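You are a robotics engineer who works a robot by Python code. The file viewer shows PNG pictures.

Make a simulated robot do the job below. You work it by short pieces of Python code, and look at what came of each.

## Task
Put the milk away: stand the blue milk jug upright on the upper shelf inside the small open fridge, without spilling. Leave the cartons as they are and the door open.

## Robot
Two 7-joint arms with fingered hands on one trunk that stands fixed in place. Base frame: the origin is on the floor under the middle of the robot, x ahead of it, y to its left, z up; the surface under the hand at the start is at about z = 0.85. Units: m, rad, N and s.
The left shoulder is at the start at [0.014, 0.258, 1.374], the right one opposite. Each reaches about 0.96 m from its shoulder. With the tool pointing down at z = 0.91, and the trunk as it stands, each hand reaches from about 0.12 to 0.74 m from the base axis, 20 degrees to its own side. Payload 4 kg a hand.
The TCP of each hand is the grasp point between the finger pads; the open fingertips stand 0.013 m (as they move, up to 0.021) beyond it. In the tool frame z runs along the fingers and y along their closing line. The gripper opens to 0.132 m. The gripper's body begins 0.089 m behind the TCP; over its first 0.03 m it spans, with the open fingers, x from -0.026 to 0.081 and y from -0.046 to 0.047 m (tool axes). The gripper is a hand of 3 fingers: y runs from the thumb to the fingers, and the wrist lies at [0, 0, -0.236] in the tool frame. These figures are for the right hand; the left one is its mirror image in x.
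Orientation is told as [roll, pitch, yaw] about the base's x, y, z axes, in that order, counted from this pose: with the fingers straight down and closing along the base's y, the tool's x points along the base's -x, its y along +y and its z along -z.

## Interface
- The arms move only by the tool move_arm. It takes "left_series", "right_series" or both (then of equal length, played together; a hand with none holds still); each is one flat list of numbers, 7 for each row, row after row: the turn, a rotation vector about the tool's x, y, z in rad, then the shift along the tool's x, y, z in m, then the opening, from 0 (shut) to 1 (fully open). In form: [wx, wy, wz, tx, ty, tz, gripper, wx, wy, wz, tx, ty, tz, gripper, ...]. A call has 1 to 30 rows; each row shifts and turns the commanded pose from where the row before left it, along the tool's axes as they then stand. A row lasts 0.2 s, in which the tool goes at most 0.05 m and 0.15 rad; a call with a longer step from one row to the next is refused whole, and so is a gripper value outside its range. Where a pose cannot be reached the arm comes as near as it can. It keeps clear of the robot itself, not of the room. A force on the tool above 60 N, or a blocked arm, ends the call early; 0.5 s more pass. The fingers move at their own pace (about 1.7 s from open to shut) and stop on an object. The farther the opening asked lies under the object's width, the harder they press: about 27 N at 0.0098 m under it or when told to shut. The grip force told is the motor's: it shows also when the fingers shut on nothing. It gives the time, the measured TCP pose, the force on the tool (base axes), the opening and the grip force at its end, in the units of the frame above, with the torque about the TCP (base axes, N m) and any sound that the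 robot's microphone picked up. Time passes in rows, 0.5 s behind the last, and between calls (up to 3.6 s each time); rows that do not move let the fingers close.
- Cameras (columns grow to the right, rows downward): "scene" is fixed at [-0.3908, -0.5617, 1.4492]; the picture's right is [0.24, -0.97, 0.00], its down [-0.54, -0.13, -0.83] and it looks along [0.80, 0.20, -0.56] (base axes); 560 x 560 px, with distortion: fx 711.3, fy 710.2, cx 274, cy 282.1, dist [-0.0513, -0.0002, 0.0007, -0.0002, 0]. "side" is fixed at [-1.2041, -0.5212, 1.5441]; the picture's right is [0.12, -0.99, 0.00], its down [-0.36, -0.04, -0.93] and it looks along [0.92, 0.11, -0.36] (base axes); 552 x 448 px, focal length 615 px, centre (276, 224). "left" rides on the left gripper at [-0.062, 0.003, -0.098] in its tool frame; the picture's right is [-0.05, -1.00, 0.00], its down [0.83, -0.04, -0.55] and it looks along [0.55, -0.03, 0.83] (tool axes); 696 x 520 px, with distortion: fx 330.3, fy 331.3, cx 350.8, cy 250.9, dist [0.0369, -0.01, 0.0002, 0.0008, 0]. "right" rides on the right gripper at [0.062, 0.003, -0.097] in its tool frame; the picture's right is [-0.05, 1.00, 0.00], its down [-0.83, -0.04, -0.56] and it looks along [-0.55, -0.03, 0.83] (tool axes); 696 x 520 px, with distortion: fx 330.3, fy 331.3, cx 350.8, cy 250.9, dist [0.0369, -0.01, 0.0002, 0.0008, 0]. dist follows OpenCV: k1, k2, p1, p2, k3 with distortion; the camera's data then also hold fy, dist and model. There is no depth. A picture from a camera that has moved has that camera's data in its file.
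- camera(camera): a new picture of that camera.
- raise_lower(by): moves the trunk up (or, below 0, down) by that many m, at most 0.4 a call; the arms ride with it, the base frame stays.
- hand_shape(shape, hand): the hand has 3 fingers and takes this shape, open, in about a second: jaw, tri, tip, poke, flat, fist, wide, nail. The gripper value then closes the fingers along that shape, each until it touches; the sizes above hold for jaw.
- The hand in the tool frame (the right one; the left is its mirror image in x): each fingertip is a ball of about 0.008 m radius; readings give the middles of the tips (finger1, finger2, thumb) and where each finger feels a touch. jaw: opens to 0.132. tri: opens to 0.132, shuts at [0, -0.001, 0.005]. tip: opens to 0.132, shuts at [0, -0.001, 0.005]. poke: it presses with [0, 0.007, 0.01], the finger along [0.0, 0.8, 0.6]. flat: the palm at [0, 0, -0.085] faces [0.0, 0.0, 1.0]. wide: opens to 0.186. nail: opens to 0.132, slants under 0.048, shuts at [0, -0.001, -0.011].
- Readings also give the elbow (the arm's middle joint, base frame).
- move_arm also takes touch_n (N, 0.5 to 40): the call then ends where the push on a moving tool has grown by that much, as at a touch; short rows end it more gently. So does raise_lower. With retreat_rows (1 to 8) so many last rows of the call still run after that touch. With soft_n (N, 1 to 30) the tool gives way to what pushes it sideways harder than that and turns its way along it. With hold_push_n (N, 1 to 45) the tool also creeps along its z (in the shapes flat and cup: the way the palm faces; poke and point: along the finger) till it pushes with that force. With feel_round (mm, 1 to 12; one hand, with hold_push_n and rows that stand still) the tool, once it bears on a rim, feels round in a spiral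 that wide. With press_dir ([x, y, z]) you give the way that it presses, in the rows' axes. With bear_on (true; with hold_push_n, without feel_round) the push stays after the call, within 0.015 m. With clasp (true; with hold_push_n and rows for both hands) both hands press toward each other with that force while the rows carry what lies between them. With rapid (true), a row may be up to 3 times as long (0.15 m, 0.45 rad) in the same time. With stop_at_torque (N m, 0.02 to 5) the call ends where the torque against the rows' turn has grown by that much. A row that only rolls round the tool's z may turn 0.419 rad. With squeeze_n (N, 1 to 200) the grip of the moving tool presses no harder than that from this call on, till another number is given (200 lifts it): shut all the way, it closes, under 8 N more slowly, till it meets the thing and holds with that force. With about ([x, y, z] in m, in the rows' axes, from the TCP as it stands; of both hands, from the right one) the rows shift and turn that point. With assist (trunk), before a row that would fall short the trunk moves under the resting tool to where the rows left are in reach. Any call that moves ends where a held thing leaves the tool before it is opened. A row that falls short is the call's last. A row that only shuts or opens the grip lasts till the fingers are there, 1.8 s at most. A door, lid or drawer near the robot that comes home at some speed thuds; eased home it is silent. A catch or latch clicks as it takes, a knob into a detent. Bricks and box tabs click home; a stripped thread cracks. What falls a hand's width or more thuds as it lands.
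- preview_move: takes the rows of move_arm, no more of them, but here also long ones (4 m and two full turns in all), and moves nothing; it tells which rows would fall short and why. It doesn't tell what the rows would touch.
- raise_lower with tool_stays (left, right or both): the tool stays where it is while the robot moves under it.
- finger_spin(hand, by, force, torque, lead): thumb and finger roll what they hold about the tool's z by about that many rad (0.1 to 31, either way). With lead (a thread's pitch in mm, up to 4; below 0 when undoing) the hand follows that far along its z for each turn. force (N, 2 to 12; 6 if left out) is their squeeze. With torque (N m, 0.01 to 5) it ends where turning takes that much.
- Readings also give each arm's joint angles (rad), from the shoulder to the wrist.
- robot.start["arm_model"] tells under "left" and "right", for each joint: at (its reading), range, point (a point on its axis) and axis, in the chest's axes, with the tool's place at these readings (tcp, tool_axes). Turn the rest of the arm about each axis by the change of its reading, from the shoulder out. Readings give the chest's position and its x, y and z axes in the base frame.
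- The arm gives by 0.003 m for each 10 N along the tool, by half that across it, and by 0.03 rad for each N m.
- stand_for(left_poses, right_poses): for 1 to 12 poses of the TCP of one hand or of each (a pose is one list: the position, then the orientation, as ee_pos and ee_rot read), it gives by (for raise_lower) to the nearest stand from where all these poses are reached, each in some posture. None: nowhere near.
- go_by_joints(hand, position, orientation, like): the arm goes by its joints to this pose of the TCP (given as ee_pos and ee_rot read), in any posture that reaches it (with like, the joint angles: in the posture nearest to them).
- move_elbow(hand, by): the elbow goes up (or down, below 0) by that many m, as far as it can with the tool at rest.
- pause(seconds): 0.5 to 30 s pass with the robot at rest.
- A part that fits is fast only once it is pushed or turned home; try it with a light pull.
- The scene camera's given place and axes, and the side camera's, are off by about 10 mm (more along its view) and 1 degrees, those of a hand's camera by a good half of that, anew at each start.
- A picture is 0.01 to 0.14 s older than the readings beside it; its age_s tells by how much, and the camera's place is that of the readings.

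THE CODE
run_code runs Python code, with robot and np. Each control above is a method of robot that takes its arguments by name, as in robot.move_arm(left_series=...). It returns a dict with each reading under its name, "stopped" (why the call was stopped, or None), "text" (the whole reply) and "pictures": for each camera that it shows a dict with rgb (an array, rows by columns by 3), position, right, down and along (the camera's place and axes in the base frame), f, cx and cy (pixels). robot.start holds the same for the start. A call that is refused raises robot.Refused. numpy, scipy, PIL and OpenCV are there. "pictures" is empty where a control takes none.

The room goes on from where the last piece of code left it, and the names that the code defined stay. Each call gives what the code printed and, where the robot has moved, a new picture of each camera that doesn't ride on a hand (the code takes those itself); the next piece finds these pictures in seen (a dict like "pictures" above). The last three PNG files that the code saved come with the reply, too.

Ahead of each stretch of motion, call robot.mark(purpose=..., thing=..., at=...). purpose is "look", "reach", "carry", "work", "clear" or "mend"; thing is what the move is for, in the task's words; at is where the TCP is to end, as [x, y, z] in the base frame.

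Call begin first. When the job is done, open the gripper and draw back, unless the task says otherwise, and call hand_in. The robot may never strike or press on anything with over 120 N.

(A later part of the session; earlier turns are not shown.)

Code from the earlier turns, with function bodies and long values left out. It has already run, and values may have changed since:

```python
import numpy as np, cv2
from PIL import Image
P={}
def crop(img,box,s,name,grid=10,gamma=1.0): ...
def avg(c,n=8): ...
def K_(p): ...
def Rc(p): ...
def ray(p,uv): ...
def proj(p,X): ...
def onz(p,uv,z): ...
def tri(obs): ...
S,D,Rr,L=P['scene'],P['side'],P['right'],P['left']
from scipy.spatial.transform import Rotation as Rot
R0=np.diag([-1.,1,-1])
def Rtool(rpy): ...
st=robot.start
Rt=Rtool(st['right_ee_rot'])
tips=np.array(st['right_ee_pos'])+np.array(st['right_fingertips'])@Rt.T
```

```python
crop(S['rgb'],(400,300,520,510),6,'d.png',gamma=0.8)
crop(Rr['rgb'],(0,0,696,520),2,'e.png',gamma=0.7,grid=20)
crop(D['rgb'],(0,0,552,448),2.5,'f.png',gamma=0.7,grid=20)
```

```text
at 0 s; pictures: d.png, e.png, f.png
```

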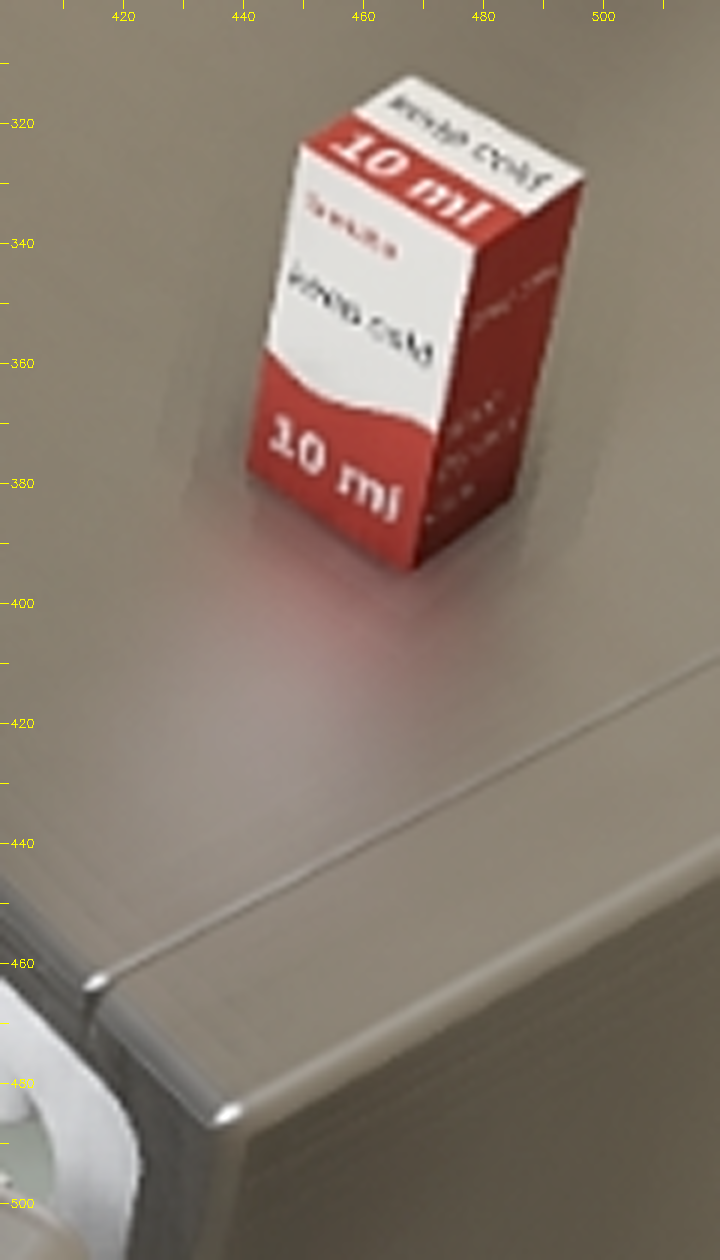

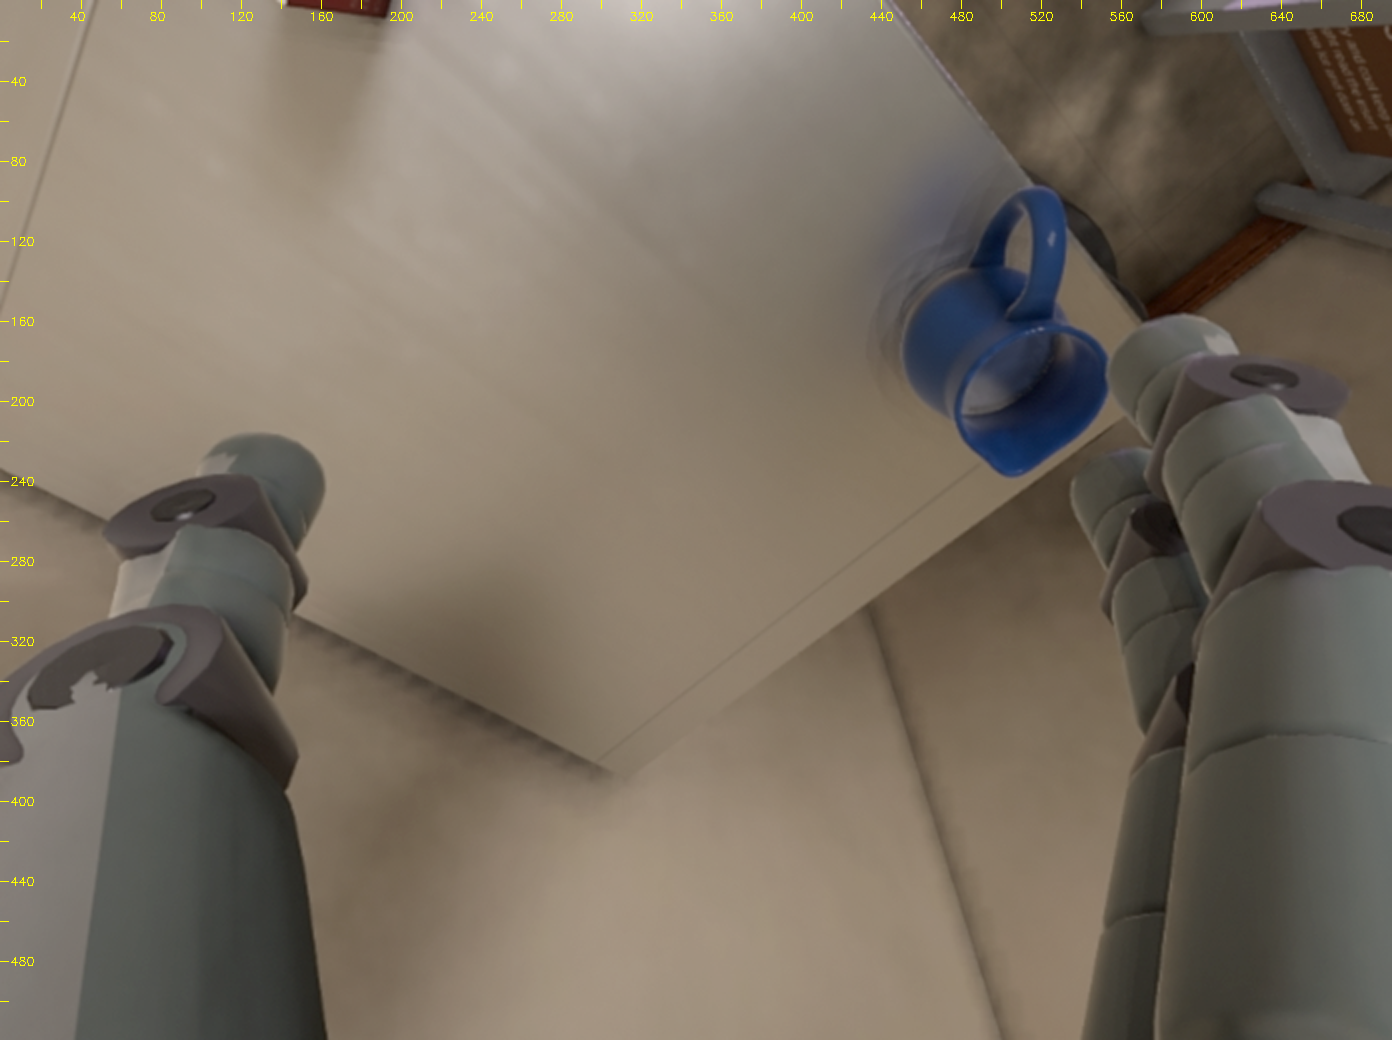

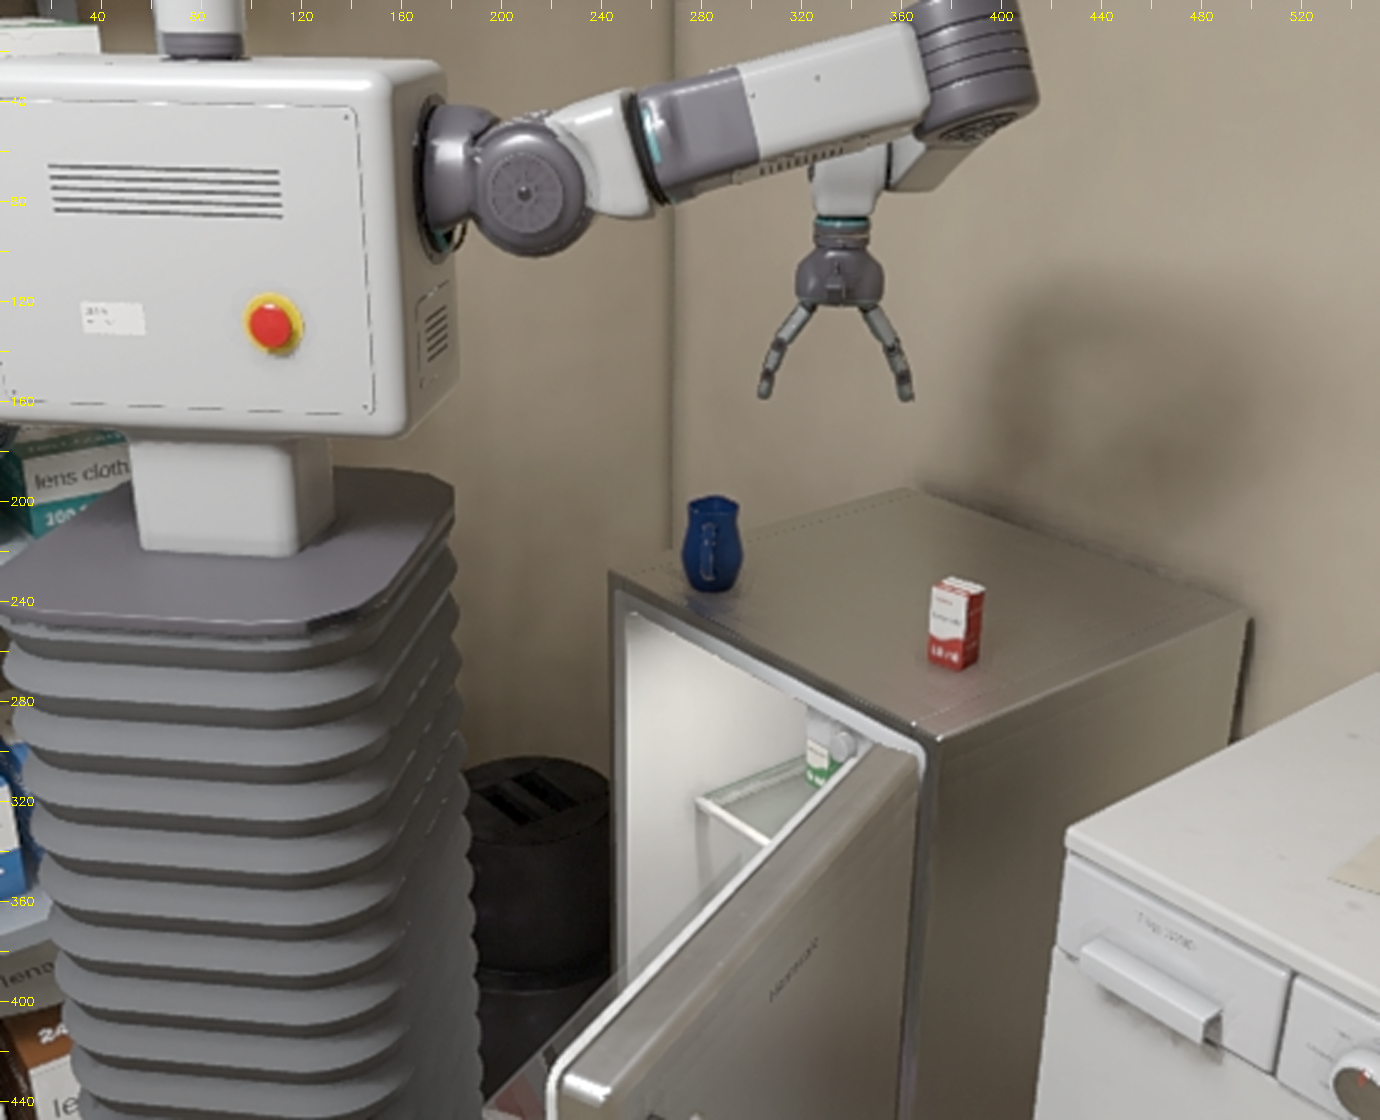

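```python
from scipy.optimize import least_squares
def corr(p,d):
    # d: rotvec(3) , shift(3), both in camera axes
    R=Rc(p); u,_,vt=np.linalg.svd(R); R=u@vt
    q=dict(p); R2=Rot.from_rotvec(d[:3]).as_matrix()@R
    q['right'],q['down'],q['along']=R2; q['position']=np.array(p['position'])+R.T@d[3:]; return q
def linedist(p,A,B,uv):
    o,v=ray(p,uv); n=np.cross(A-o,B-o); n/=np.linalg.norm(n); return v@n*p['f']
def fr(f):
    o=np.array([f[0],f[1],0]); a=f[2]
    din=np.array([np.cos(a),np.sin(a),0]); dr=np.array([np.sin(a),-np.cos(a),0])
    return lambda u,v,z: o+u*dr+v*din+np.array([0,0,z])   # u: to the right, v: inward
rimS=[(259,216),(262,221),(270,224.7),(280,225.7),(290,224),(298,220),(301,215),(262,210.5)]
rimR=[(478.5,205),(482,190),(490,179),(500,171),(512,165.5),(524,164),(537,166.5),(547,173),(548,205),(540,214.5)]
rimD=[(275.3,201.5),(294.5,201.8),(285,205),(280,204.6),(290,204.7)]
def res(x,show=False):
    cs,cd,cr,cl=[corr(p,x[6*i:6*i+6]) for i,p in enumerate([S,D,Rr,L])]
    f=x[24:]; F=fr(f); H,W,Dp,s=f[3:7]; r=[]
    sig=np.array([.012,.012,.012,.007,.007,.012])
    r+=list(x[0:6]/sig)+list(x[6:12]/sig)+list(x[12:18]/(sig*.6))+list(x[18:24]/(sig*.6))
    def pt(c,X,uv,sg=1.): r.extend((proj(c,X)[0]-uv)/sg)
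    def ln(c,A,B,uvs,sg=1.):
        for uv in uvs: r.append(linedist(c,A,B,uv)/sg)
    pt(cs,tips[0],(313.3,137));pt(cs,tips[2],(441.7,145));pt(cd,tips[0],(305.2,156.5),.7);pt(cd,tips[2],(361.6,157.3),.7)
    pt(cr,tips[0],(585,187),4);pt(cr,tips[1],(561,248),4);pt(cr,tips[2],(131,244),4)
    pt(cs,F(0,0,H),(205.5,249.5),1.5);pt(cs,F(0,Dp,H),(451,175),1.5);pt(cs,F(W,0,H),(437.5,486),2)
    pt(cd,F(0,0,H),(243,227.5));pt(cd,F(0,Dp,H),(361.5,194));pt(cd,F(W,0,H),(375.5,295.5));pt(cd,F(W,Dp,H),(500,244),1.5)
    pt(cr,F(0,Dp,H),(312,391),2)
    ln(cr,F(0,0,H),F(W,0,H),[(442,0),(516,91),(571,160)],2)
    ln(cr,F(0,0,H),F(0,Dp,H),[(560,209),(432,301)],1.5)
    ln(cr,F(s,0,H),F(s,Dp,H),[(298,380),(489,231)])
    ln(cr,F(W-s,0,H),F(W-s,Dp,H),[(49,0),(0,153)])
    ln(cr,F(0,Dp,H),F(W,Dp,H),[(0,234),(150,307)],2)
    ln(cs,F(s,0,H),F(s,Dp,H),[(217,259.2),(459,182.5)],.7)
    ln(cs,F(W-s,0,H),F(W-s,Dp,H),[(415.5,463.5),(519,409.5)],.7)
    ln(cd,F(W-s,0,H),F(W-s,Dp,H),[(365,289)],.7)
    ln(cs,F(0,0,H),F(0,0,0),[(205.2,255),(210,330),(226,545)],1.5)
    ln(cd,F(0,0,H),F(0,0,0),[(243,235),(243.5,385)],1)
    ln(cl,F(0,0,H),F(0,0,0),[(526,74),(695,120)],3)
    r.append((H-0.85)/0.01)
    c=f[7:10];rr=f[10]
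    for cam,pts in [(cs,rimS),(cr,rimR),(cd,rimD)]:
        th=np.linspace(0,2*np.pi,720); q=proj(cam,c+rr*np.c_[np.cos(th),np.sin(th),0*th])
        for uv in pts:
            X=onz(cam,uv,c[2]); e=(X-c); Y=c+e/np.linalg.norm(e)*rr
            r.append(np.sign(np.linalg.norm(e)-rr)*np.linalg.norm(proj(cam,Y)[0]-uv)/1.0)
    sp=f[11:14]; pt(cs,sp,(285.5,203),1.5);pt(cd,sp,(286,197.7),1.5);pt(cr,sp,(505,236.5),2)
    if show: return cs,cd,cr,cl,np.array(r)
    return np.array(r)
x0=np.r_[np.zeros(24),0.53,-0.22,-0.8,0.85,0.55,0.5,0.03,0.5,-0.33,0.95,0.03,0.54,-0.32,0.95]
sol=least_squares(res,x0,x_scale=0.01)
x=sol.x; print(x[:24].reshape(4,6)); print(x[24:],np.degrees(x[26])); cs,cd,cr,cl,r=res(x,True); print(np.round(r,1))
cov=np.linalg.inv(sol.jac.T@sol.jac); print(np.sqrt(np.diag(cov))[24:])
```

```text
[[ 0.0149  0.0037  0.0001  0.0056  0.0039 -0.0018]
 [ 0.0035 -0.0092  0.0085  0.001   0.0011  0.0028]
 [-0.0008  0.0056 -0.0047 -0.0007  0.002   0.0072]
 [ 0.0024  0.0015 -0.0011 -0.0003  0.001   0.0019]]
[ 0.5002 -0.2306 -0.7841  0.8485  0.543   0.5146  0.0357  0.4593 -0.3621
  0.9505  0.0294  0.4969 -0.3618  0.9496] -44.92506117668432
[ 1.2  0.3  0.   0.8  0.6 -0.2  0.3 -0.8  0.7  0.1  0.2  0.2 -0.1  0.8
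 -0.6 -0.2  0.5  1.   0.3  0.2 -0.2 -0.1  0.2  0.3 -0.1 -0.  -0.1 -0.3
  0.   0.2  0.1 -0.  -0.5 -0.3 -0.   0.4  0.1 -0.3 -0.4 -0.2 -0.8 -0.6
 -0.1  0.3 -0.5 -0.5  0.6  0.1 -0.1 -0.5 -0.6 -0.4 -0.4 -0.5 -0.4  0.6
  0.8 -0.2  0.  -0.4  0.3 -0.3  0.3  0.1  0.6 -0.1 -0.4 -0.4  0.5 -0.3
  0.   0.2 -0.3 -0.5  0.4  0.3  0.3 -0.2  0.2  0.4  0.3  0.  -0.5 -0.5
  0.2 -0.3 -0.4  0.2  0.4  0.5  0.5 -0.1 -0.6 -0.3  0.5  0.1 -0.5 -0.7
 -0.2 -0.1 -0.2  0.2  0.2  0.1  0.   0.2  0.1]
[0.0031 0.0023 0.0045 0.0023 0.0039 0.0039 0.0013 0.0018 0.0012 0.0017
 0.0004 0.004  0.0023 0.0037]
at 0 s; pictures: none, as the robot has not moved
```

```python
f=x[24:].copy(); F=fr(f); H,W,Dp,sw=f[3:7]; FA=f[2]
din=np.array([np.cos(FA),np.sin(FA),0]); dr=np.array([np.sin(FA),-np.cos(FA),0]); FO=np.array([f[0],f[1],0]); ez=np.array([0,0,1.])
def uvz(X): X=np.array(X)-FO; return np.array([X@dr,X@din,X[...,2]]).T
def onu(p,uv,u):
    o,v=ray(p,uv); return o+v*(u-(o-FO)@dr)/(v@dr)
def onv(p,uv,vv):
    o,v=ray(p,uv); return o+v*(vv-(o-FO)@din)/(v@din)
print('opening TL',uvz(onv(cs,(218,285),0)),uvz(onv(cd,(250,244),0)))
print('opening left edge',uvz(onv(cs,(221.5,340),0)),uvz(onv(cs,(232,540),0)),uvz(onv(cd,(250,380),0)))
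print('opening top edge',uvz(onv(cs,(263,331),0)),uvz(onv(cs,(336,409),0)),uvz(onv(cd,(322,281),0)))
print('opening right edge',uvz(onv(cs,(409,497),0)))
X,e=tri([(cs,(277.5,398.5)),(cd,(277.5,319))]);print('shelf tri',uvz(X),e)
for u in (0.03,0.036,0.045):
    print(u,'upper',uvz(onu(cs,(277.5,398.5),u)),uvz(onu(cs,(282,396),u)),uvz(onu(cs,(311,383),u)),'side',uvz(onu(cd,(277.5,319),u)),uvz(onu(cd,(321,302),u)),'lower',uvz(onu(cs,(277.5,500),u)))
X,e=tri([(cs,(356,446)),(cd,(336,298))]);print('knob',uvz(X),e)
X,e=tri([(cs,(337,420)),(cd,(322,294))]);print('housing bl',uvz(X),e)
X,e=tri([(cs,(380,488)),(cd,(349,297))]);print('door top inner hinge side',X,uvz(X),e)
for z in (0.83,0.845):
  print('door',z,[uvz(onz(cd,q,z)) for q in [(349,297),(366,304),(226,430),(241,438)]],[onz(cd,q,z) for q in [(226,430),(241,438)]])
  print([uvz(onz(cs,q,z)) for q in [(380,488),(412,506),(322,558)]])
X,e=tri([(cs,(479,340.5)),(cd,(386,237.5))]);print('red top',X,e)
print('red base',[onz(cs,q,H) for q in [(441,378),(468.5,395),(485,382.5)]])
print('robot',uvz(np.array([0,0,0.])),'jug',uvz(f[7:10]))
print('green', [uvz(onz(cd,(322,313),z)) for z in (0.55,0.58,0.6)])
print('left cam shelf',[uvz(onu(cl,(672,199),W-0.036)),uvz(onv(cl,(601,203),0))])
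```

```text
opening TL [ 0.0406 -0.      0.8039] [0.0382 0.     0.8057]
opening left edge [ 0.0418 -0.      0.6929] [ 0.0354 -0.      0.1367] [0.0346 0.     0.3158]
opening top edge [ 0.1809 -0.      0.8079] [ 0.3621 -0.      0.8074] [ 0.3573 -0.      0.8107]
opening right edge [ 0.5066 -0.      0.7921]
shelf tri [0.0523 0.1007 0.5179] [0.0017, 0.0017]
0.03 upper [0.03   0.1161 0.4905] [0.03   0.1261 0.4921] [0.03   0.1923 0.4938] side [0.03   0.1168 0.5025] [0.03   0.3108 0.5014] lower [0.03   0.1164 0.1875]
0.036 upper [0.036  0.1124 0.4974] [0.036  0.1224 0.4989] [0.036  0.1881 0.5006] side [0.036  0.1119 0.507 ] [0.036  0.3051 0.5059] lower [0.036  0.1127 0.1965]
0.045 upper [0.045  0.1069 0.5076] [0.045  0.1168 0.5091] [0.045  0.1819 0.5108] side [0.045  0.1046 0.5138] [0.045  0.2965 0.5127] lower [0.045  0.1073 0.21  ]
knob [0.4092 0.0004 0.7831] [0.0018, 0.0018]
housing bl [0.3404 0.0191 0.7588] [0.0006, 0.0006]
door top inner hinge side [ 0.1036 -0.5548  0.8455] [ 0.5097 -0.0519  0.8455] [0.002, 0.002]
door 0.83 [array([ 0.4879, -0.0319,  0.83  ]), array([ 0.5373, -0.0244,  0.83  ]), array([ 0.6994, -0.5346,  0.83  ]), array([ 0.731 , -0.5258,  0.83  ])] [array([-0.3721, -0.3482,  0.83  ]), array([-0.3883, -0.3768,  0.83  ])]
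[array([ 0.502 , -0.0417,  0.83  ]), array([ 0.5383, -0.0276,  0.83  ]), array([ 0.5404, -0.1429,  0.83  ])]
door 0.845 [array([ 0.5073, -0.0523,  0.845 ]), array([ 0.5557, -0.0449,  0.845 ]), array([ 0.7143, -0.5444,  0.845 ]), array([ 0.7453, -0.5358,  0.845 ])] [array([-0.3896, -0.3519,  0.845 ]), array([-0.4054, -0.3799,  0.845 ])]
[array([ 0.511 , -0.0503,  0.845 ]), array([ 0.5463, -0.0365,  0.845 ]), array([ 0.5484, -0.149 ,  0.845 ])]
red top [ 0.2542 -0.6401  0.9411] [0.0004, 0.0004]
red base [array([ 0.2871, -0.609 ,  0.8485]), array([ 0.2645, -0.643 ,  0.8485]), array([ 0.2917, -0.6622,  0.8485])]
robot [ 0.19  -0.517  0.   ] jug [0.1221 0.0639 0.9505]
green [array([0.1503, 0.203 , 0.55  ]), array([0.1883, 0.1666, 0.58  ]), array([0.2137, 0.1424, 0.6   ])]
left cam shelf [array([0.507 , 0.1146, 0.1936]), array([0.5002, 0.    , 0.0686])]
at 0 s; pictures: none, as the robot has not moved
```

```python
crop(L['rgb'],(0,0,696,520),2,'a.png',gamma=0.6,grid=20)
print('post1 foot',onz(cl,(377,127),0),'post2 foot',onz(cl,(292,22),0), 'post2b',onz(cl,(288,38),0))
print('R feet',onz(cr,(630,99),0),onz(cr,(572,10),0))
print('base',[onz(cl,q,0.1) for q in [(513,215),(490,182),(420,165),(350,290)]])
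print('stool',[onz(cs,q,0.42) for q in [(121,375),(170,330),(175,405)]])
# handle: intersect with plane y=const
def ony(p,uv,y):
    o,v=ray(p,uv); return o+v*(y-o[1])/v[1]
J=np.array([f[7],f[8],H])
for q in [(504,159),(513,145),(516,125),(515,108),(510,99),(500,101),(492,117),(485,132)]:
    print(q,ony(cr,q,J[1]-0.006)-J)
for q in [(526,158),(530,135),(532,115),(528,98),(518,92.5)]:
    print(q,ony(cr,q,J[1]+0.006)-J)
```

```text
post1 foot [0.3387 0.1681 0.    ] post2 foot [0.5917 0.4199 0.    ] post2b [0.5558 0.4327 0.    ]
R feet [0.5877 0.4098 0.    ] [0.334  0.1476 0.    ]
base [array([ 0.1056, -0.2968,  0.1   ]), array([ 0.2152, -0.1893,  0.1   ]), array([0.2589, 0.0361, 0.1   ]), array([-0.246 ,  0.2237,  0.1   ])]
stool [array([0.6196, 0.024 , 0.42  ]), array([ 0.789 , -0.0226,  0.42  ]), array([ 0.5631, -0.1195,  0.42  ])]
(504, 159) [-0.0268 -0.006   0.0807]
(513, 145) [-0.0415 -0.006   0.0915]
(516, 125) [-0.056  -0.006   0.0892]
(515, 108) [-0.0667 -0.006   0.0814]
(510, 99) [-0.0711 -0.006   0.0691]
(500, 101) [-0.0666 -0.006   0.0502]
(492, 117) [-0.0515 -0.006   0.0388]
(485, 132) [-0.0357 -0.006   0.0281]
(526, 158) [-0.0307  0.006   0.0926]
(530, 135) [-0.048   0.006   0.0901]
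(532, 115) [-0.0617  0.006   0.0858]
(528, 98) [-0.0716  0.006   0.0732]
(518, 92.5) [-0.0727  0.006   0.0538]
at 0 s; pictures: a.png
```

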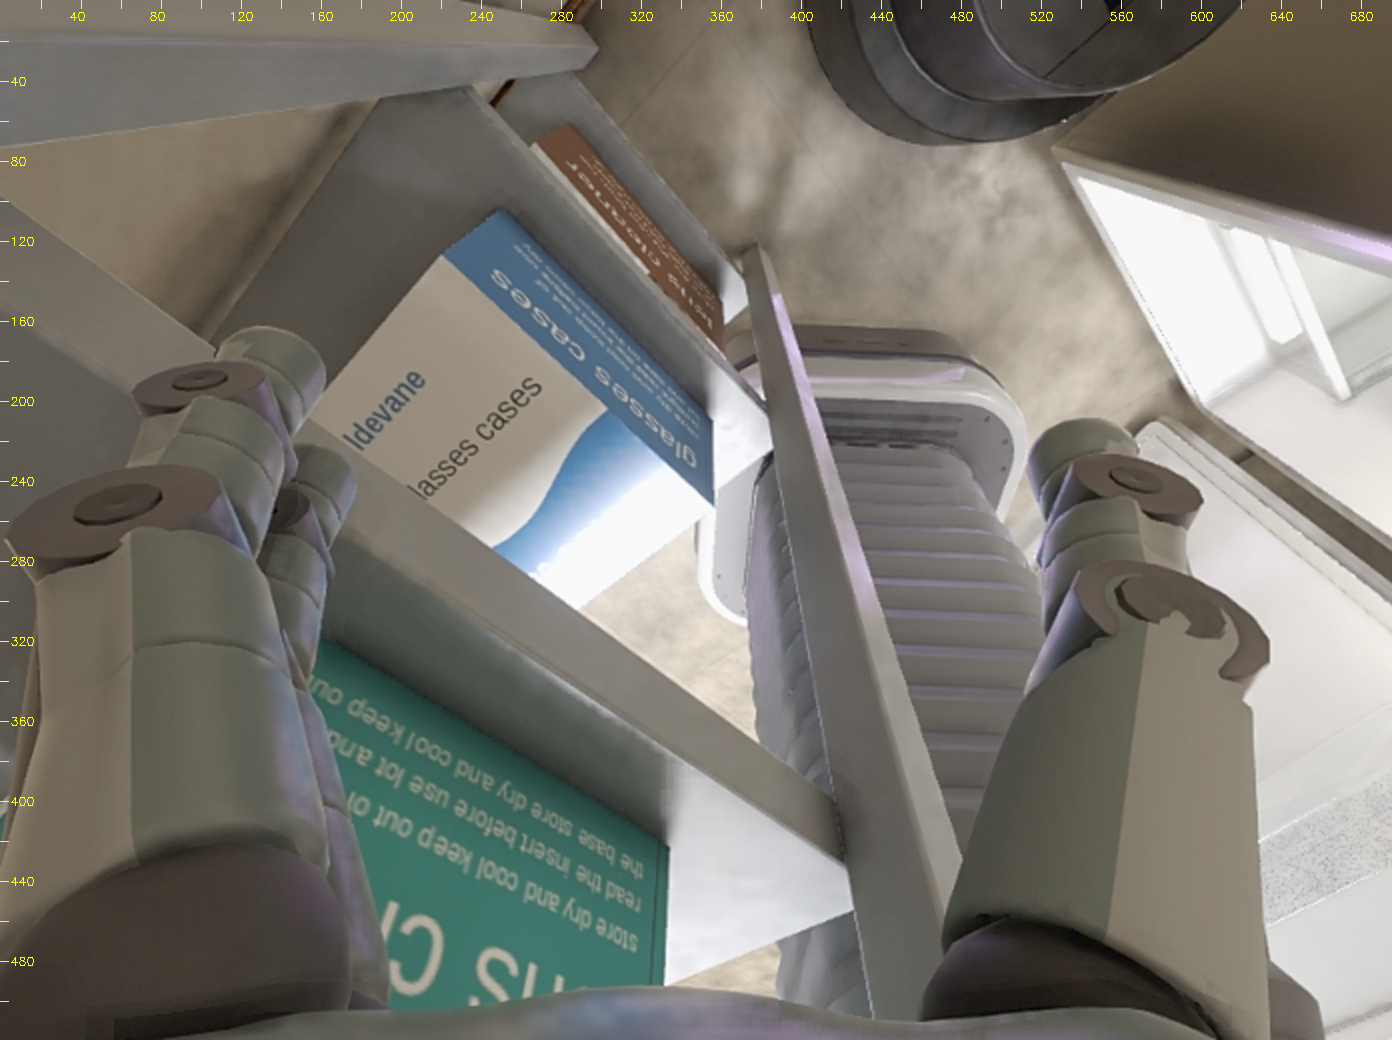

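```python
D8=avg('side',12)
crop(D8['rgb'],(0,130,110,330),7,'a.png',gamma=0.7)
crop(D8['rgb'],(0,0,120,60),8,'b.png',gamma=0.7)
crop(S['rgb'],(0,0,120,80),8,'c.png',gamma=0.6)
print('elbow in side',proj(cd,st['left_elbow']),'scene',proj(cs,st['left_elbow']))
print('left wrist scene',proj(cs,[0.5317,0.2575,1.22]),proj(cs,[0.5317,0.2575,0.98]))
def onplane(p,uv,n,X0):
    o,v=ray(p,uv); return o+v*((np.array(X0)-o)@n)/(v@n)
# end frame plane
nE=np.array([1,-1,0])/2**.5
for q in [(377,127),(385,205),(383,222),(417,393),(422,432),(437,510),(470,440),(160,220),(165,262),(0,100),(0,72),(236,45),(290,35)]:
    print(q,onplane(cl,q,nE,[0.3387,0.1681,0]))
```

```text
elbow in side [[-22.4882 163.4498]] scene [[-353.6733  141.9573]]
left wrist scene [[-113.0206  -13.7164]] [[-71.0562 135.9331]]
(377, 127) [0.3387 0.1681 0.0001]
(385, 205) [0.3671 0.1965 0.6104]
(383, 222) [0.377  0.2064 0.6838]
(417, 393) [0.3709 0.2003 0.9329]
(422, 432) [0.3728 0.2022 0.9621]
(437, 510) [0.3719 0.2013 1.0037]
(470, 440) [0.3214 0.1508 0.9395]
(160, 220) [0.5149 0.3443 0.9444]
(165, 262) [0.5059 0.3353 0.9642]
(0, 100) [0.562  0.3914 0.9417]
(0, 72) [0.5695 0.3989 0.9281]
(236, 45) [0.5666 0.396  0.6153]
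(290, 35) [0.5682 0.3976 0.1896]
at 0 s; pictures: a.png, b.png, c.png
```

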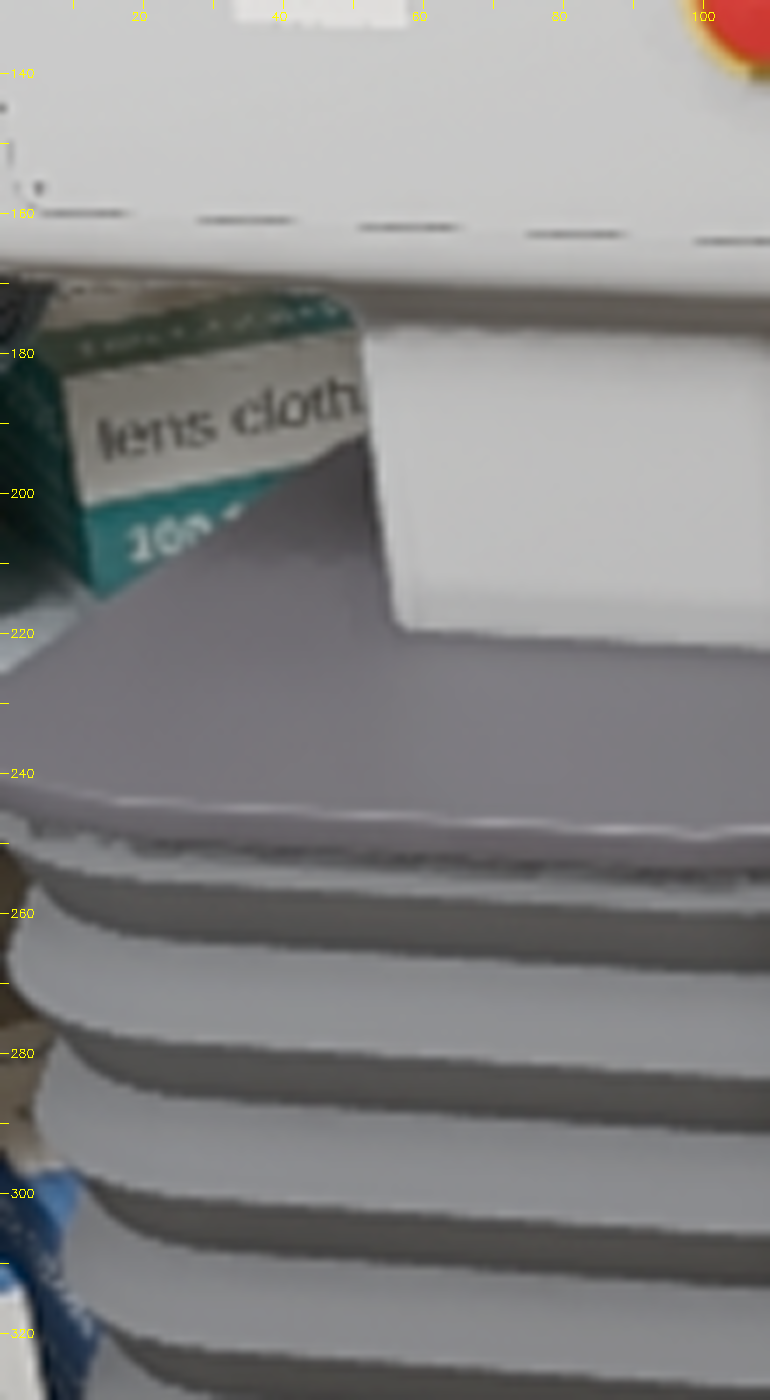

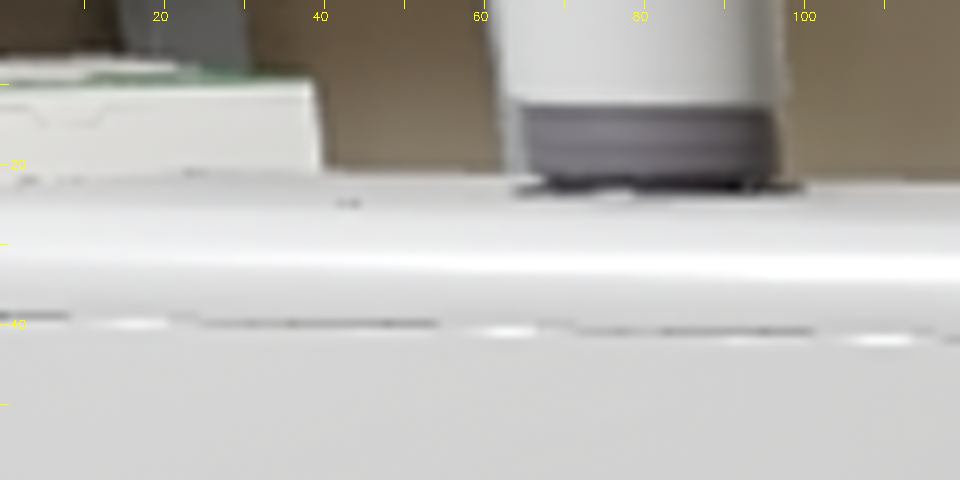

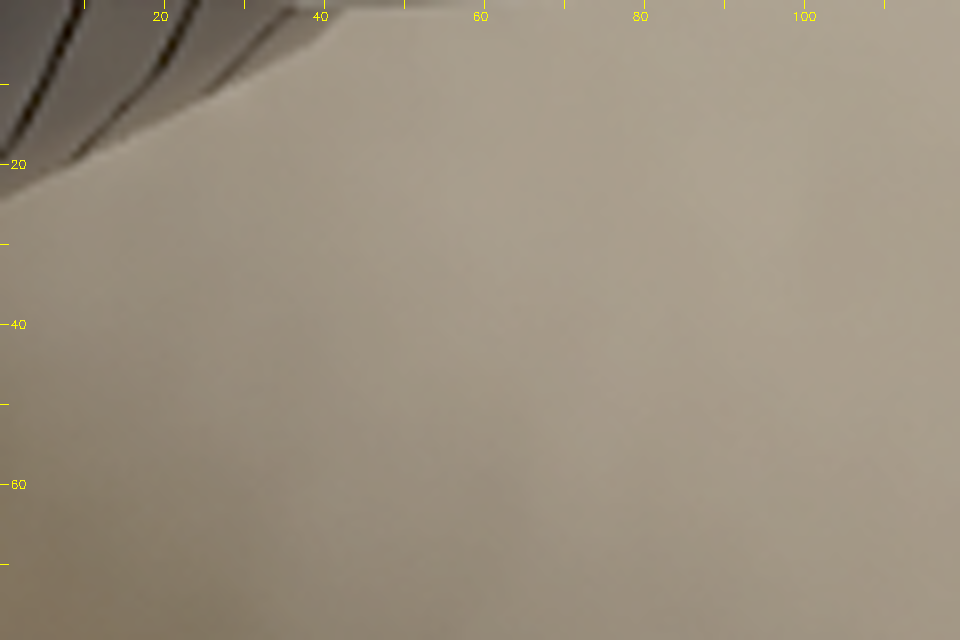

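```python
crop(D8['rgb'],(0,280,80,448),7,'a.png',gamma=0.6)
crop(L['rgb'],(220,0,480,290),4.5,'b.png',gamma=0.6)
crop(L['rgb'],(280,290,520,520),5,'c.png',gamma=0.6)
print(robot.stand_for(right_poses=[list(F(0.25,0.19,0.545))+[0,-np.radians(60),np.radians(-25)]]))
```

```text
{'stopped': None, 'text': 'by: -0.2', 'by': -0.2, 'pictures': {}}
at 0 s; pictures: scene, side, a.png, b.png, c.png
```

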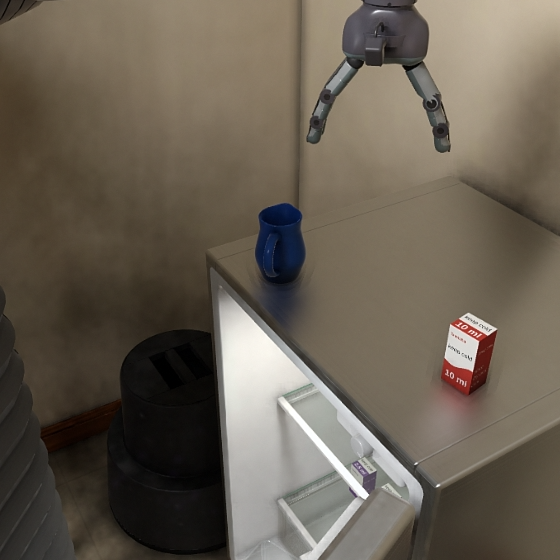

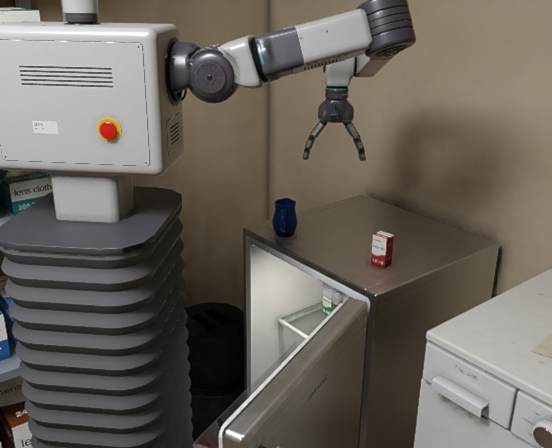

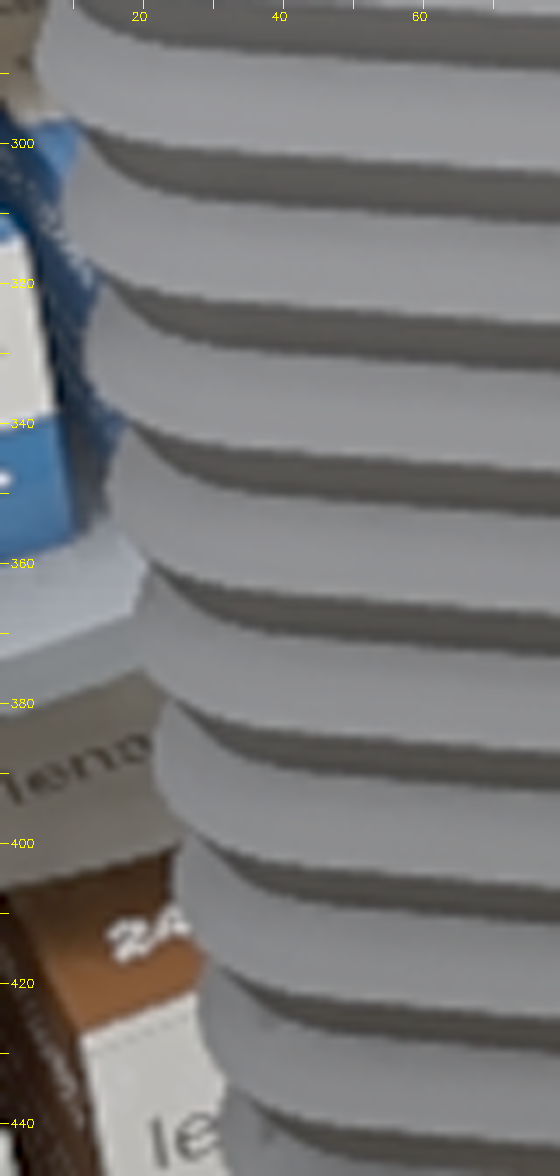

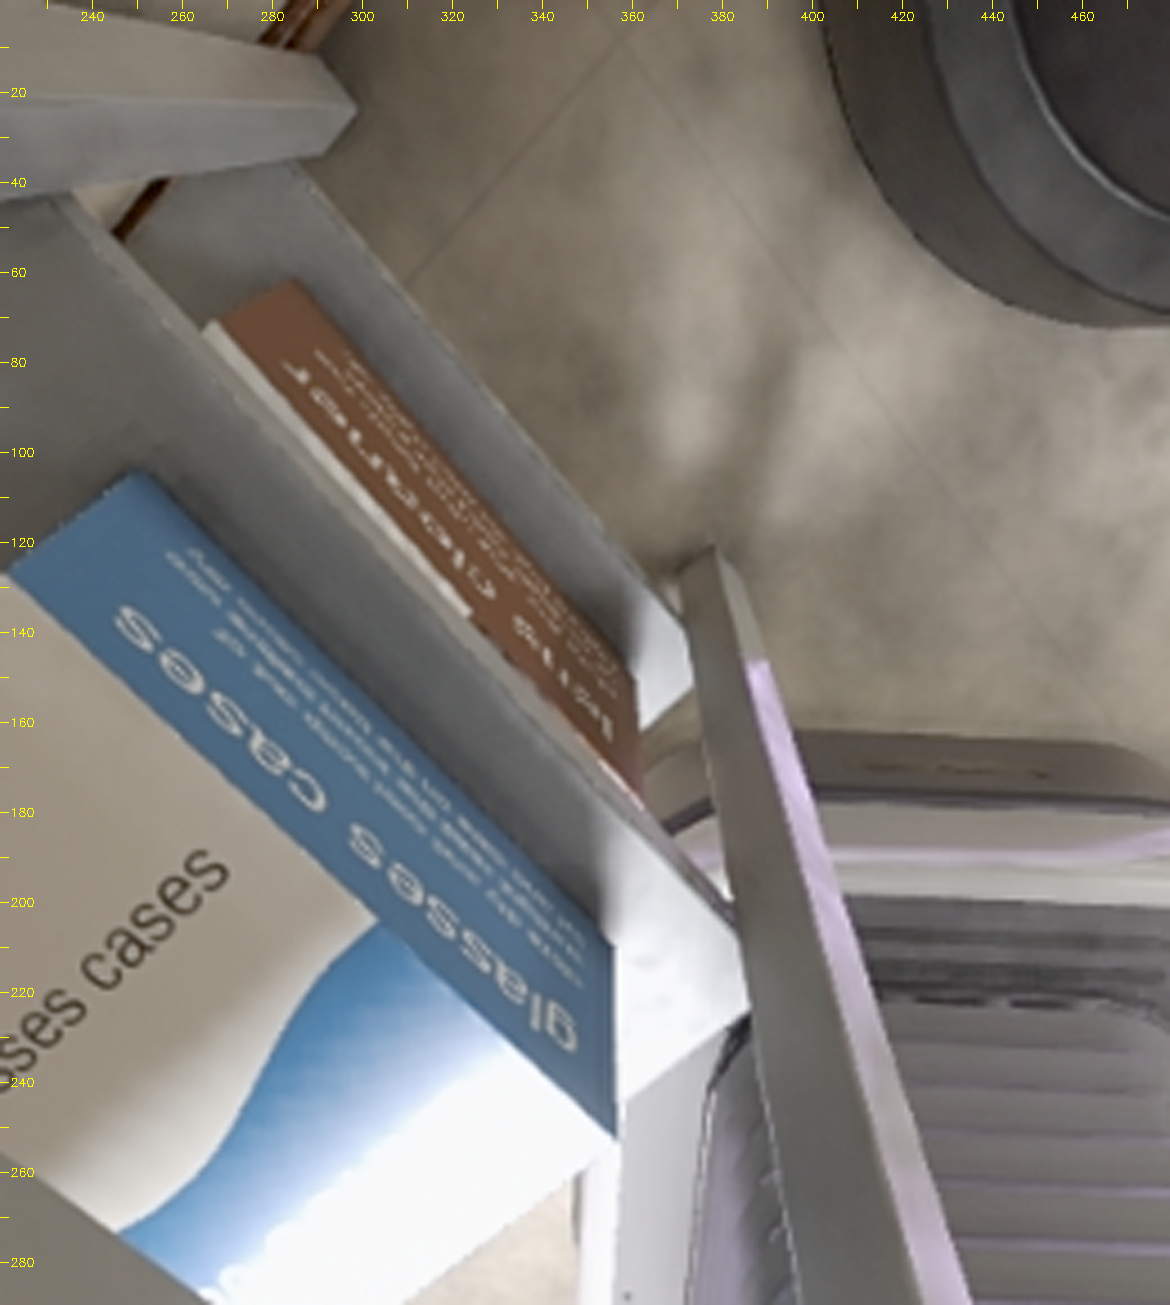

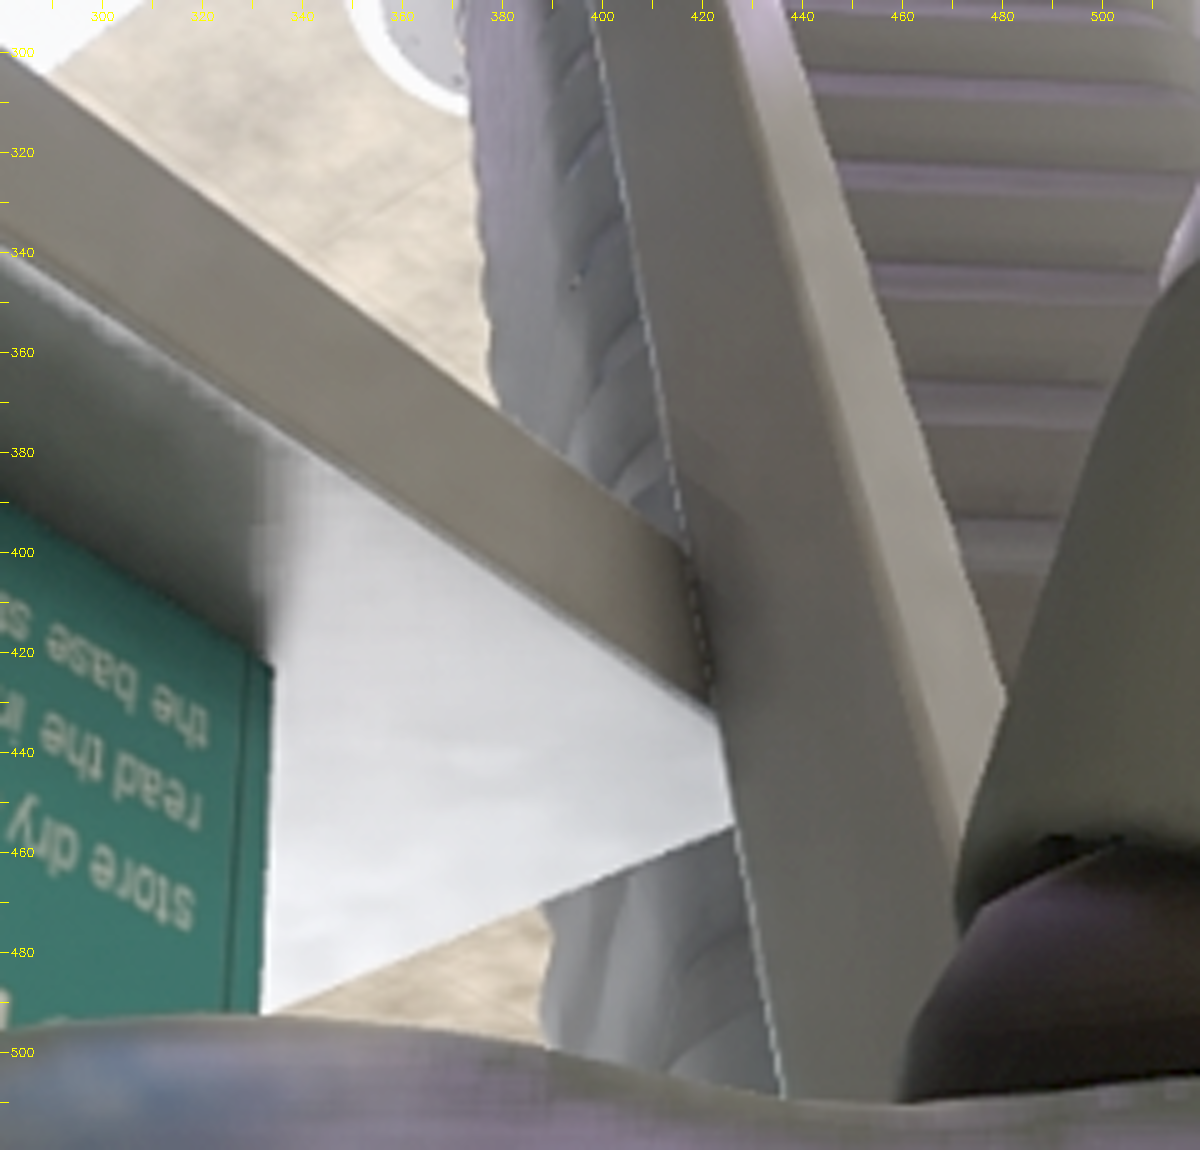

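```python
RtL=Rtool(st['left_ee_rot']); tipsL=np.array(st['left_ee_pos'])+np.array(st['left_fingertips'])@RtL.T
print(proj(L,tipsL))
def res2(y):
    c=corr(L,y[:6]); uf,ve,pw,ub,ins,z1,z2,z3,t=y[6:]; r=list(y[:6]/(np.array([.012,.012,.012,.007,.007,.012])*.6))
    def pt(c,X,uv,sg=1.): r.extend((proj(c,X)[0]-uv)/sg)
    def ln(c,A,B,uvs,sg=1.):
        for uv in uvs: r.append(linedist(c,A,B,uv)/sg)
    def vert(u,v,foot,pts):
        pt(c,F(u,v,0),foot,1.5); ln(c,F(u,v,0),F(u,v,1),pts,2)
    vert(uf-pw,ve,(370.5,126.5),[(398,290),(437,510)]);vert(uf,ve,(378.5,121),[(426,290),(471,460)]);vert(uf,ve-pw,(384,128),[(436,290),(481,430)])
    vert(ub+pw,ve,(299,24),[(220,21.5)]);vert(ub+pw,ve-pw,(291,34),[(0,73)]);vert(ub,ve,(290,12),[(230,0)])
    for z,e,fr_ in [(z3,[(422,433),(280,340)],[(426,455),(333,492)]),(z2,[(383,206),(232,44)],[(386,225),(358,244),(290,304)]),(z1,[(372,141),(286,35)],[(373,153),(362,161)])]:
        ln(c,F(0,ve-ins,z),F(-1,ve-ins,z),e,1.5); ln(c,F(uf-ins,0,z),F(uf-ins,-1,z),fr_,1.5)
    ln(c,F(0,ve-ins,z3-t),F(-1,ve-ins,z3-t),[(416,398),(280,298),(0,100)],1.5)
    ln(cd,F(uf-ins,0,z2),F(uf-ins,-1,z2),[(0,373),(18,367.5)],1.5)
    ln(cd,F(uf-ins,0,z2-t),F(uf-ins,-1,z2-t),[(0,381.5),(20,375.5)],1.5)
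    ln(c,F(0,0,H),F(0,0,0),[(526,74),(695,120)],3)
    pt(cr,F(uf-pw/2,ve-pw/2,0),(575,10),4);pt(cr,F(ub+pw/2,ve-pw/2,0),(632,99),4)
    pt(c,tipsL[0],(134,190),4);pt(c,tipsL[1],(152,247),4);pt(c,tipsL[2],(543,236),4)
    r.append(ins/0.005); r.append((z3-2*z2+z1)/0.005)
    return np.array(r)
s2=least_squares(res2,np.r_[np.zeros(6),-0.16,-0.39,0.035,-0.53,0.002,0.15,0.55,0.95,0.03],x_scale=0.01)
print(s2.x,np.round(s2.fun,1)); print(np.sqrt(np.diag(np.linalg.inv(s2.jac.T@s2.jac))))
cl=corr(L,s2.x[:6]); uf,ve,pw,ub,ins,z1,z2,z3,tl=s2.x[6:]
g=onz(cl,(334,423),z3); print('green corner',uvz(g),uvz(onz(cl,(165,320),z3)))
ug=uvz(g)[0]
print('green front',[uvz(onu(cd,q,ug)) for q in [(9,183),(14.5,215),(50,177),(3,178)]])
print('top box',[uvz(onu(cd,q,ug)) for q in [(38.5,10),(39.5,20)]], 'post',uvz(onv(cd,(22,4),ve)))
print('elbow',uvz(st['left_elbow']))
```

```text
[[126.6899 195.4694]
 [147.9339 256.49  ]
 [554.7856 251.1375]]
[ 0.0244  0.0043 -0.0028  0.0023  0.0006 -0.0049 -0.1346 -0.4054  0.0094
 -0.5194  0.0097  0.1625  0.5567  0.9521  0.0304] [  3.4   0.6  -0.4   0.5   0.1  -0.7   6.    0.7   9.9  13.5   2.    5.8
  -1.7  -1.6  -3.2   2.6  -9.4 -12.7  -4.2  -1.6   2.7  -0.4  -6.3  -0.9
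   0.    4.2   6.6  -0.3  -0.2   1.    0.4  -1.8  -1.1  -1.2  -0.2  -4.9
  -2.   -0.3  -0.2   0.6  -1.   -0.   -0.   -1.9  -2.3  -1.   -1.7  -1.6
  -0.9   0.9  -2.9   1.1  -1.3  -0.8  -0.4  -0.1   0.   -0.1   1.2   1.9
   0.3]
[0.0022 0.0033 0.0027 0.001  0.0009 0.0014 0.0022 0.0016 0.0015 0.0028
 0.0011 0.0059 0.0023 0.0016 0.0015]
green corner [-0.2359 -0.4571  0.9521] [-0.3813 -0.4504  0.9521]
green front [array([-0.2359, -0.5837,  1.038 ]), array([-0.2359, -0.5824,  0.9476]), array([-0.2359, -0.4758,  1.0346]), array([-0.2359, -0.5965,  1.0542])]
top box [array([-0.2359, -0.451 ,  1.4662]), array([-0.2359, -0.4516,  1.4425])] post [-0.5065 -0.4054  1.4708]
elbow [-0.2137 -0.6561  1.1087]
at 0 s; pictures: none, as the robot has not moved
```

```python
def res2(y):
    c=corr(L,y[:6]); uf,ve,pw,ub,ins,z1,z2,z3,t,ins2=y[6:]; r=list(y[:6]/(np.array([.012,.012,.012,.007,.007,.012])*.6))
    def pt(c,X,uv,sg=1.): r.extend((proj(c,X)[0]-uv)/sg)
    def ln(c,A,B,uvs,sg=1.):
        for uv in uvs: r.append(linedist(c,A,B,uv)/sg)
    def vert(u,v,foot,pts):
        pt(c,F(u,v,0),foot,1.5); ln(c,F(u,v,0),F(u,v,1),pts,2)
    vert(uf-pw,ve-pw,(370.5,126.5),[(398,290),(437,510)]);vert(uf-pw,ve,(378.5,121),[(426,290),(471,460)]);vert(uf,ve,(384,128),[(436,290),(481,430)])
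    vert(ub+pw,ve,(299,24),[(220,21.5)]);vert(ub+pw,ve-pw,(291,34),[(0,73)]);vert(ub,ve,(290,12),[(230,0)])
    for z,e,fr_ in [(z3,[(422,433),(280,340)],[(426,455),(333,492)]),(z2,[(383,206),(232,44)],[(386,225),(358,244),(290,304)]),(z1,[(372,141),(286,35)],[(373,153),(362,161)])]:
        ln(c,F(0,ve-ins,z),F(-1,ve-ins,z),e,1.5); ln(c,F(uf-ins2,0,z),F(uf-ins2,-1,z),fr_,1.5)
    ln(c,F(0,ve-ins,z3-t),F(-1,ve-ins,z3-t),[(416,398),(280,298),(0,100)],1.5)
    ln(cd,F(uf-ins2,0,z2),F(uf-ins2,-1,z2),[(0,373),(18,367.5)],1.5)
    ln(cd,F(uf-ins2,0,z2-t),F(uf-ins2,-1,z2-t),[(0,381.5),(20,375.5)],1.5)
    ln(c,F(0,0,H),F(0,0,0),[(526,74),(695,120)],3)
    pt(cr,F(uf-pw/2,ve-pw/2,0),(575,10),4);pt(cr,F(ub+pw/2,ve-pw/2,0),(632,99),4)
    pt(c,tipsL[0],(134,190),4);pt(c,tipsL[1],(152,247),4);pt(c,tipsL[2],(543,236),4)
    r.append((z3-2*z2+z1)/0.005)
    return np.array(r)
s2=least_squares(res2,np.r_[np.zeros(6),-0.16,-0.39,0.035,-0.53,0.002,0.15,0.55,0.95,0.03,0.002],x_scale=0.01)
print(s2.x,np.round(s2.fun,1)); print(np.sqrt(np.diag(np.linalg.inv(s2.jac.T@s2.jac))))
cl=corr(L,s2.x[:6]); uf,ve,pw,ub,ins,z1,z2,z3,tl,ins2=s2.x[6:]
g=onz(cl,(334,423),z3); print('green corner',uvz(g),uvz(onz(cl,(165,320),z3)))
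ug=uvz(g)[0]
print('green front',[uvz(onu(cd,q,ug)) for q in [(9,183),(14.5,215),(50,177),(3,178)]])
print('top box',[uvz(onu(cd,q,ug)) for q in [(38.5,10),(39.5,20)]], 'post',uvz(onv(cd,(22,4),ve)))
print('elbow',uvz(st['left_elbow']))
pv=robot.preview_move(left_series=[0,0,0,-0.1,0,0,1]); print(pv)
```

```text
[ 0.0052  0.0067 -0.006   0.0023  0.0033 -0.0052 -0.1469 -0.3824  0.0326
 -0.543   0.0348  0.1382  0.5457  0.9478  0.0293 -0.0011] [ 0.7  0.9 -0.8  0.5  0.8 -0.7 -0.2  0.6  0.2  0.3 -0.2 -0.7 -0.8  0.2
  0.5  0.  -0.1  0.   0.2 -0.5  0.1  0.1 -0.5  0.3  0.  -0.   0.1 -0.
 -1.   0.7  0.9 -0.1  0.7 -0.7  0.5 -3.6 -0.1  1.8  0.9  1.8  0.1  0.5
 -0.4 -0.1 -0.5  0.6 -0.  -0.1 -0.1  1.  -0.2  0.6  0.1 -0.3 -0.5  0.3
  0.   0.   0.9 -1.1]
[0.0022 0.0032 0.0028 0.001  0.0009 0.0014 0.003  0.0017 0.0012 0.0025
 0.0017 0.0062 0.0024 0.0017 0.0015 0.0029]
green corner [-0.2353 -0.4591  0.9478] [-0.3816 -0.4546  0.9478]
green front [array([-0.2353, -0.5838,  1.0382]), array([-0.2353, -0.5825,  0.9478]), array([-0.2353, -0.476 ,  1.0348]), array([-0.2353, -0.5967,  1.0543])]
top box [array([-0.2353, -0.4512,  1.4663]), array([-0.2353, -0.4518,  1.4425])] post [-0.5807 -0.3824  1.468 ]
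elbow [-0.2137 -0.6561  1.1087]
{'stopped': None, 'text': 'every row is in reach\nleft fingertips at the last pose, as now bent (base frame): [[0.643, 0.332, 0.98], [0.619, 0.332, 0.98], [0.631, 0.183, 0.981]]', 'every row is in reach': '', 'left fingertips at the last pose, as now bent (base frame)': [[0.643, 0.332, 0.98], [0.619, 0.332, 0.98], [0.631, 0.183, 0.981]], 'pictures': {}}
at 0 s; pictures: scene, side
```

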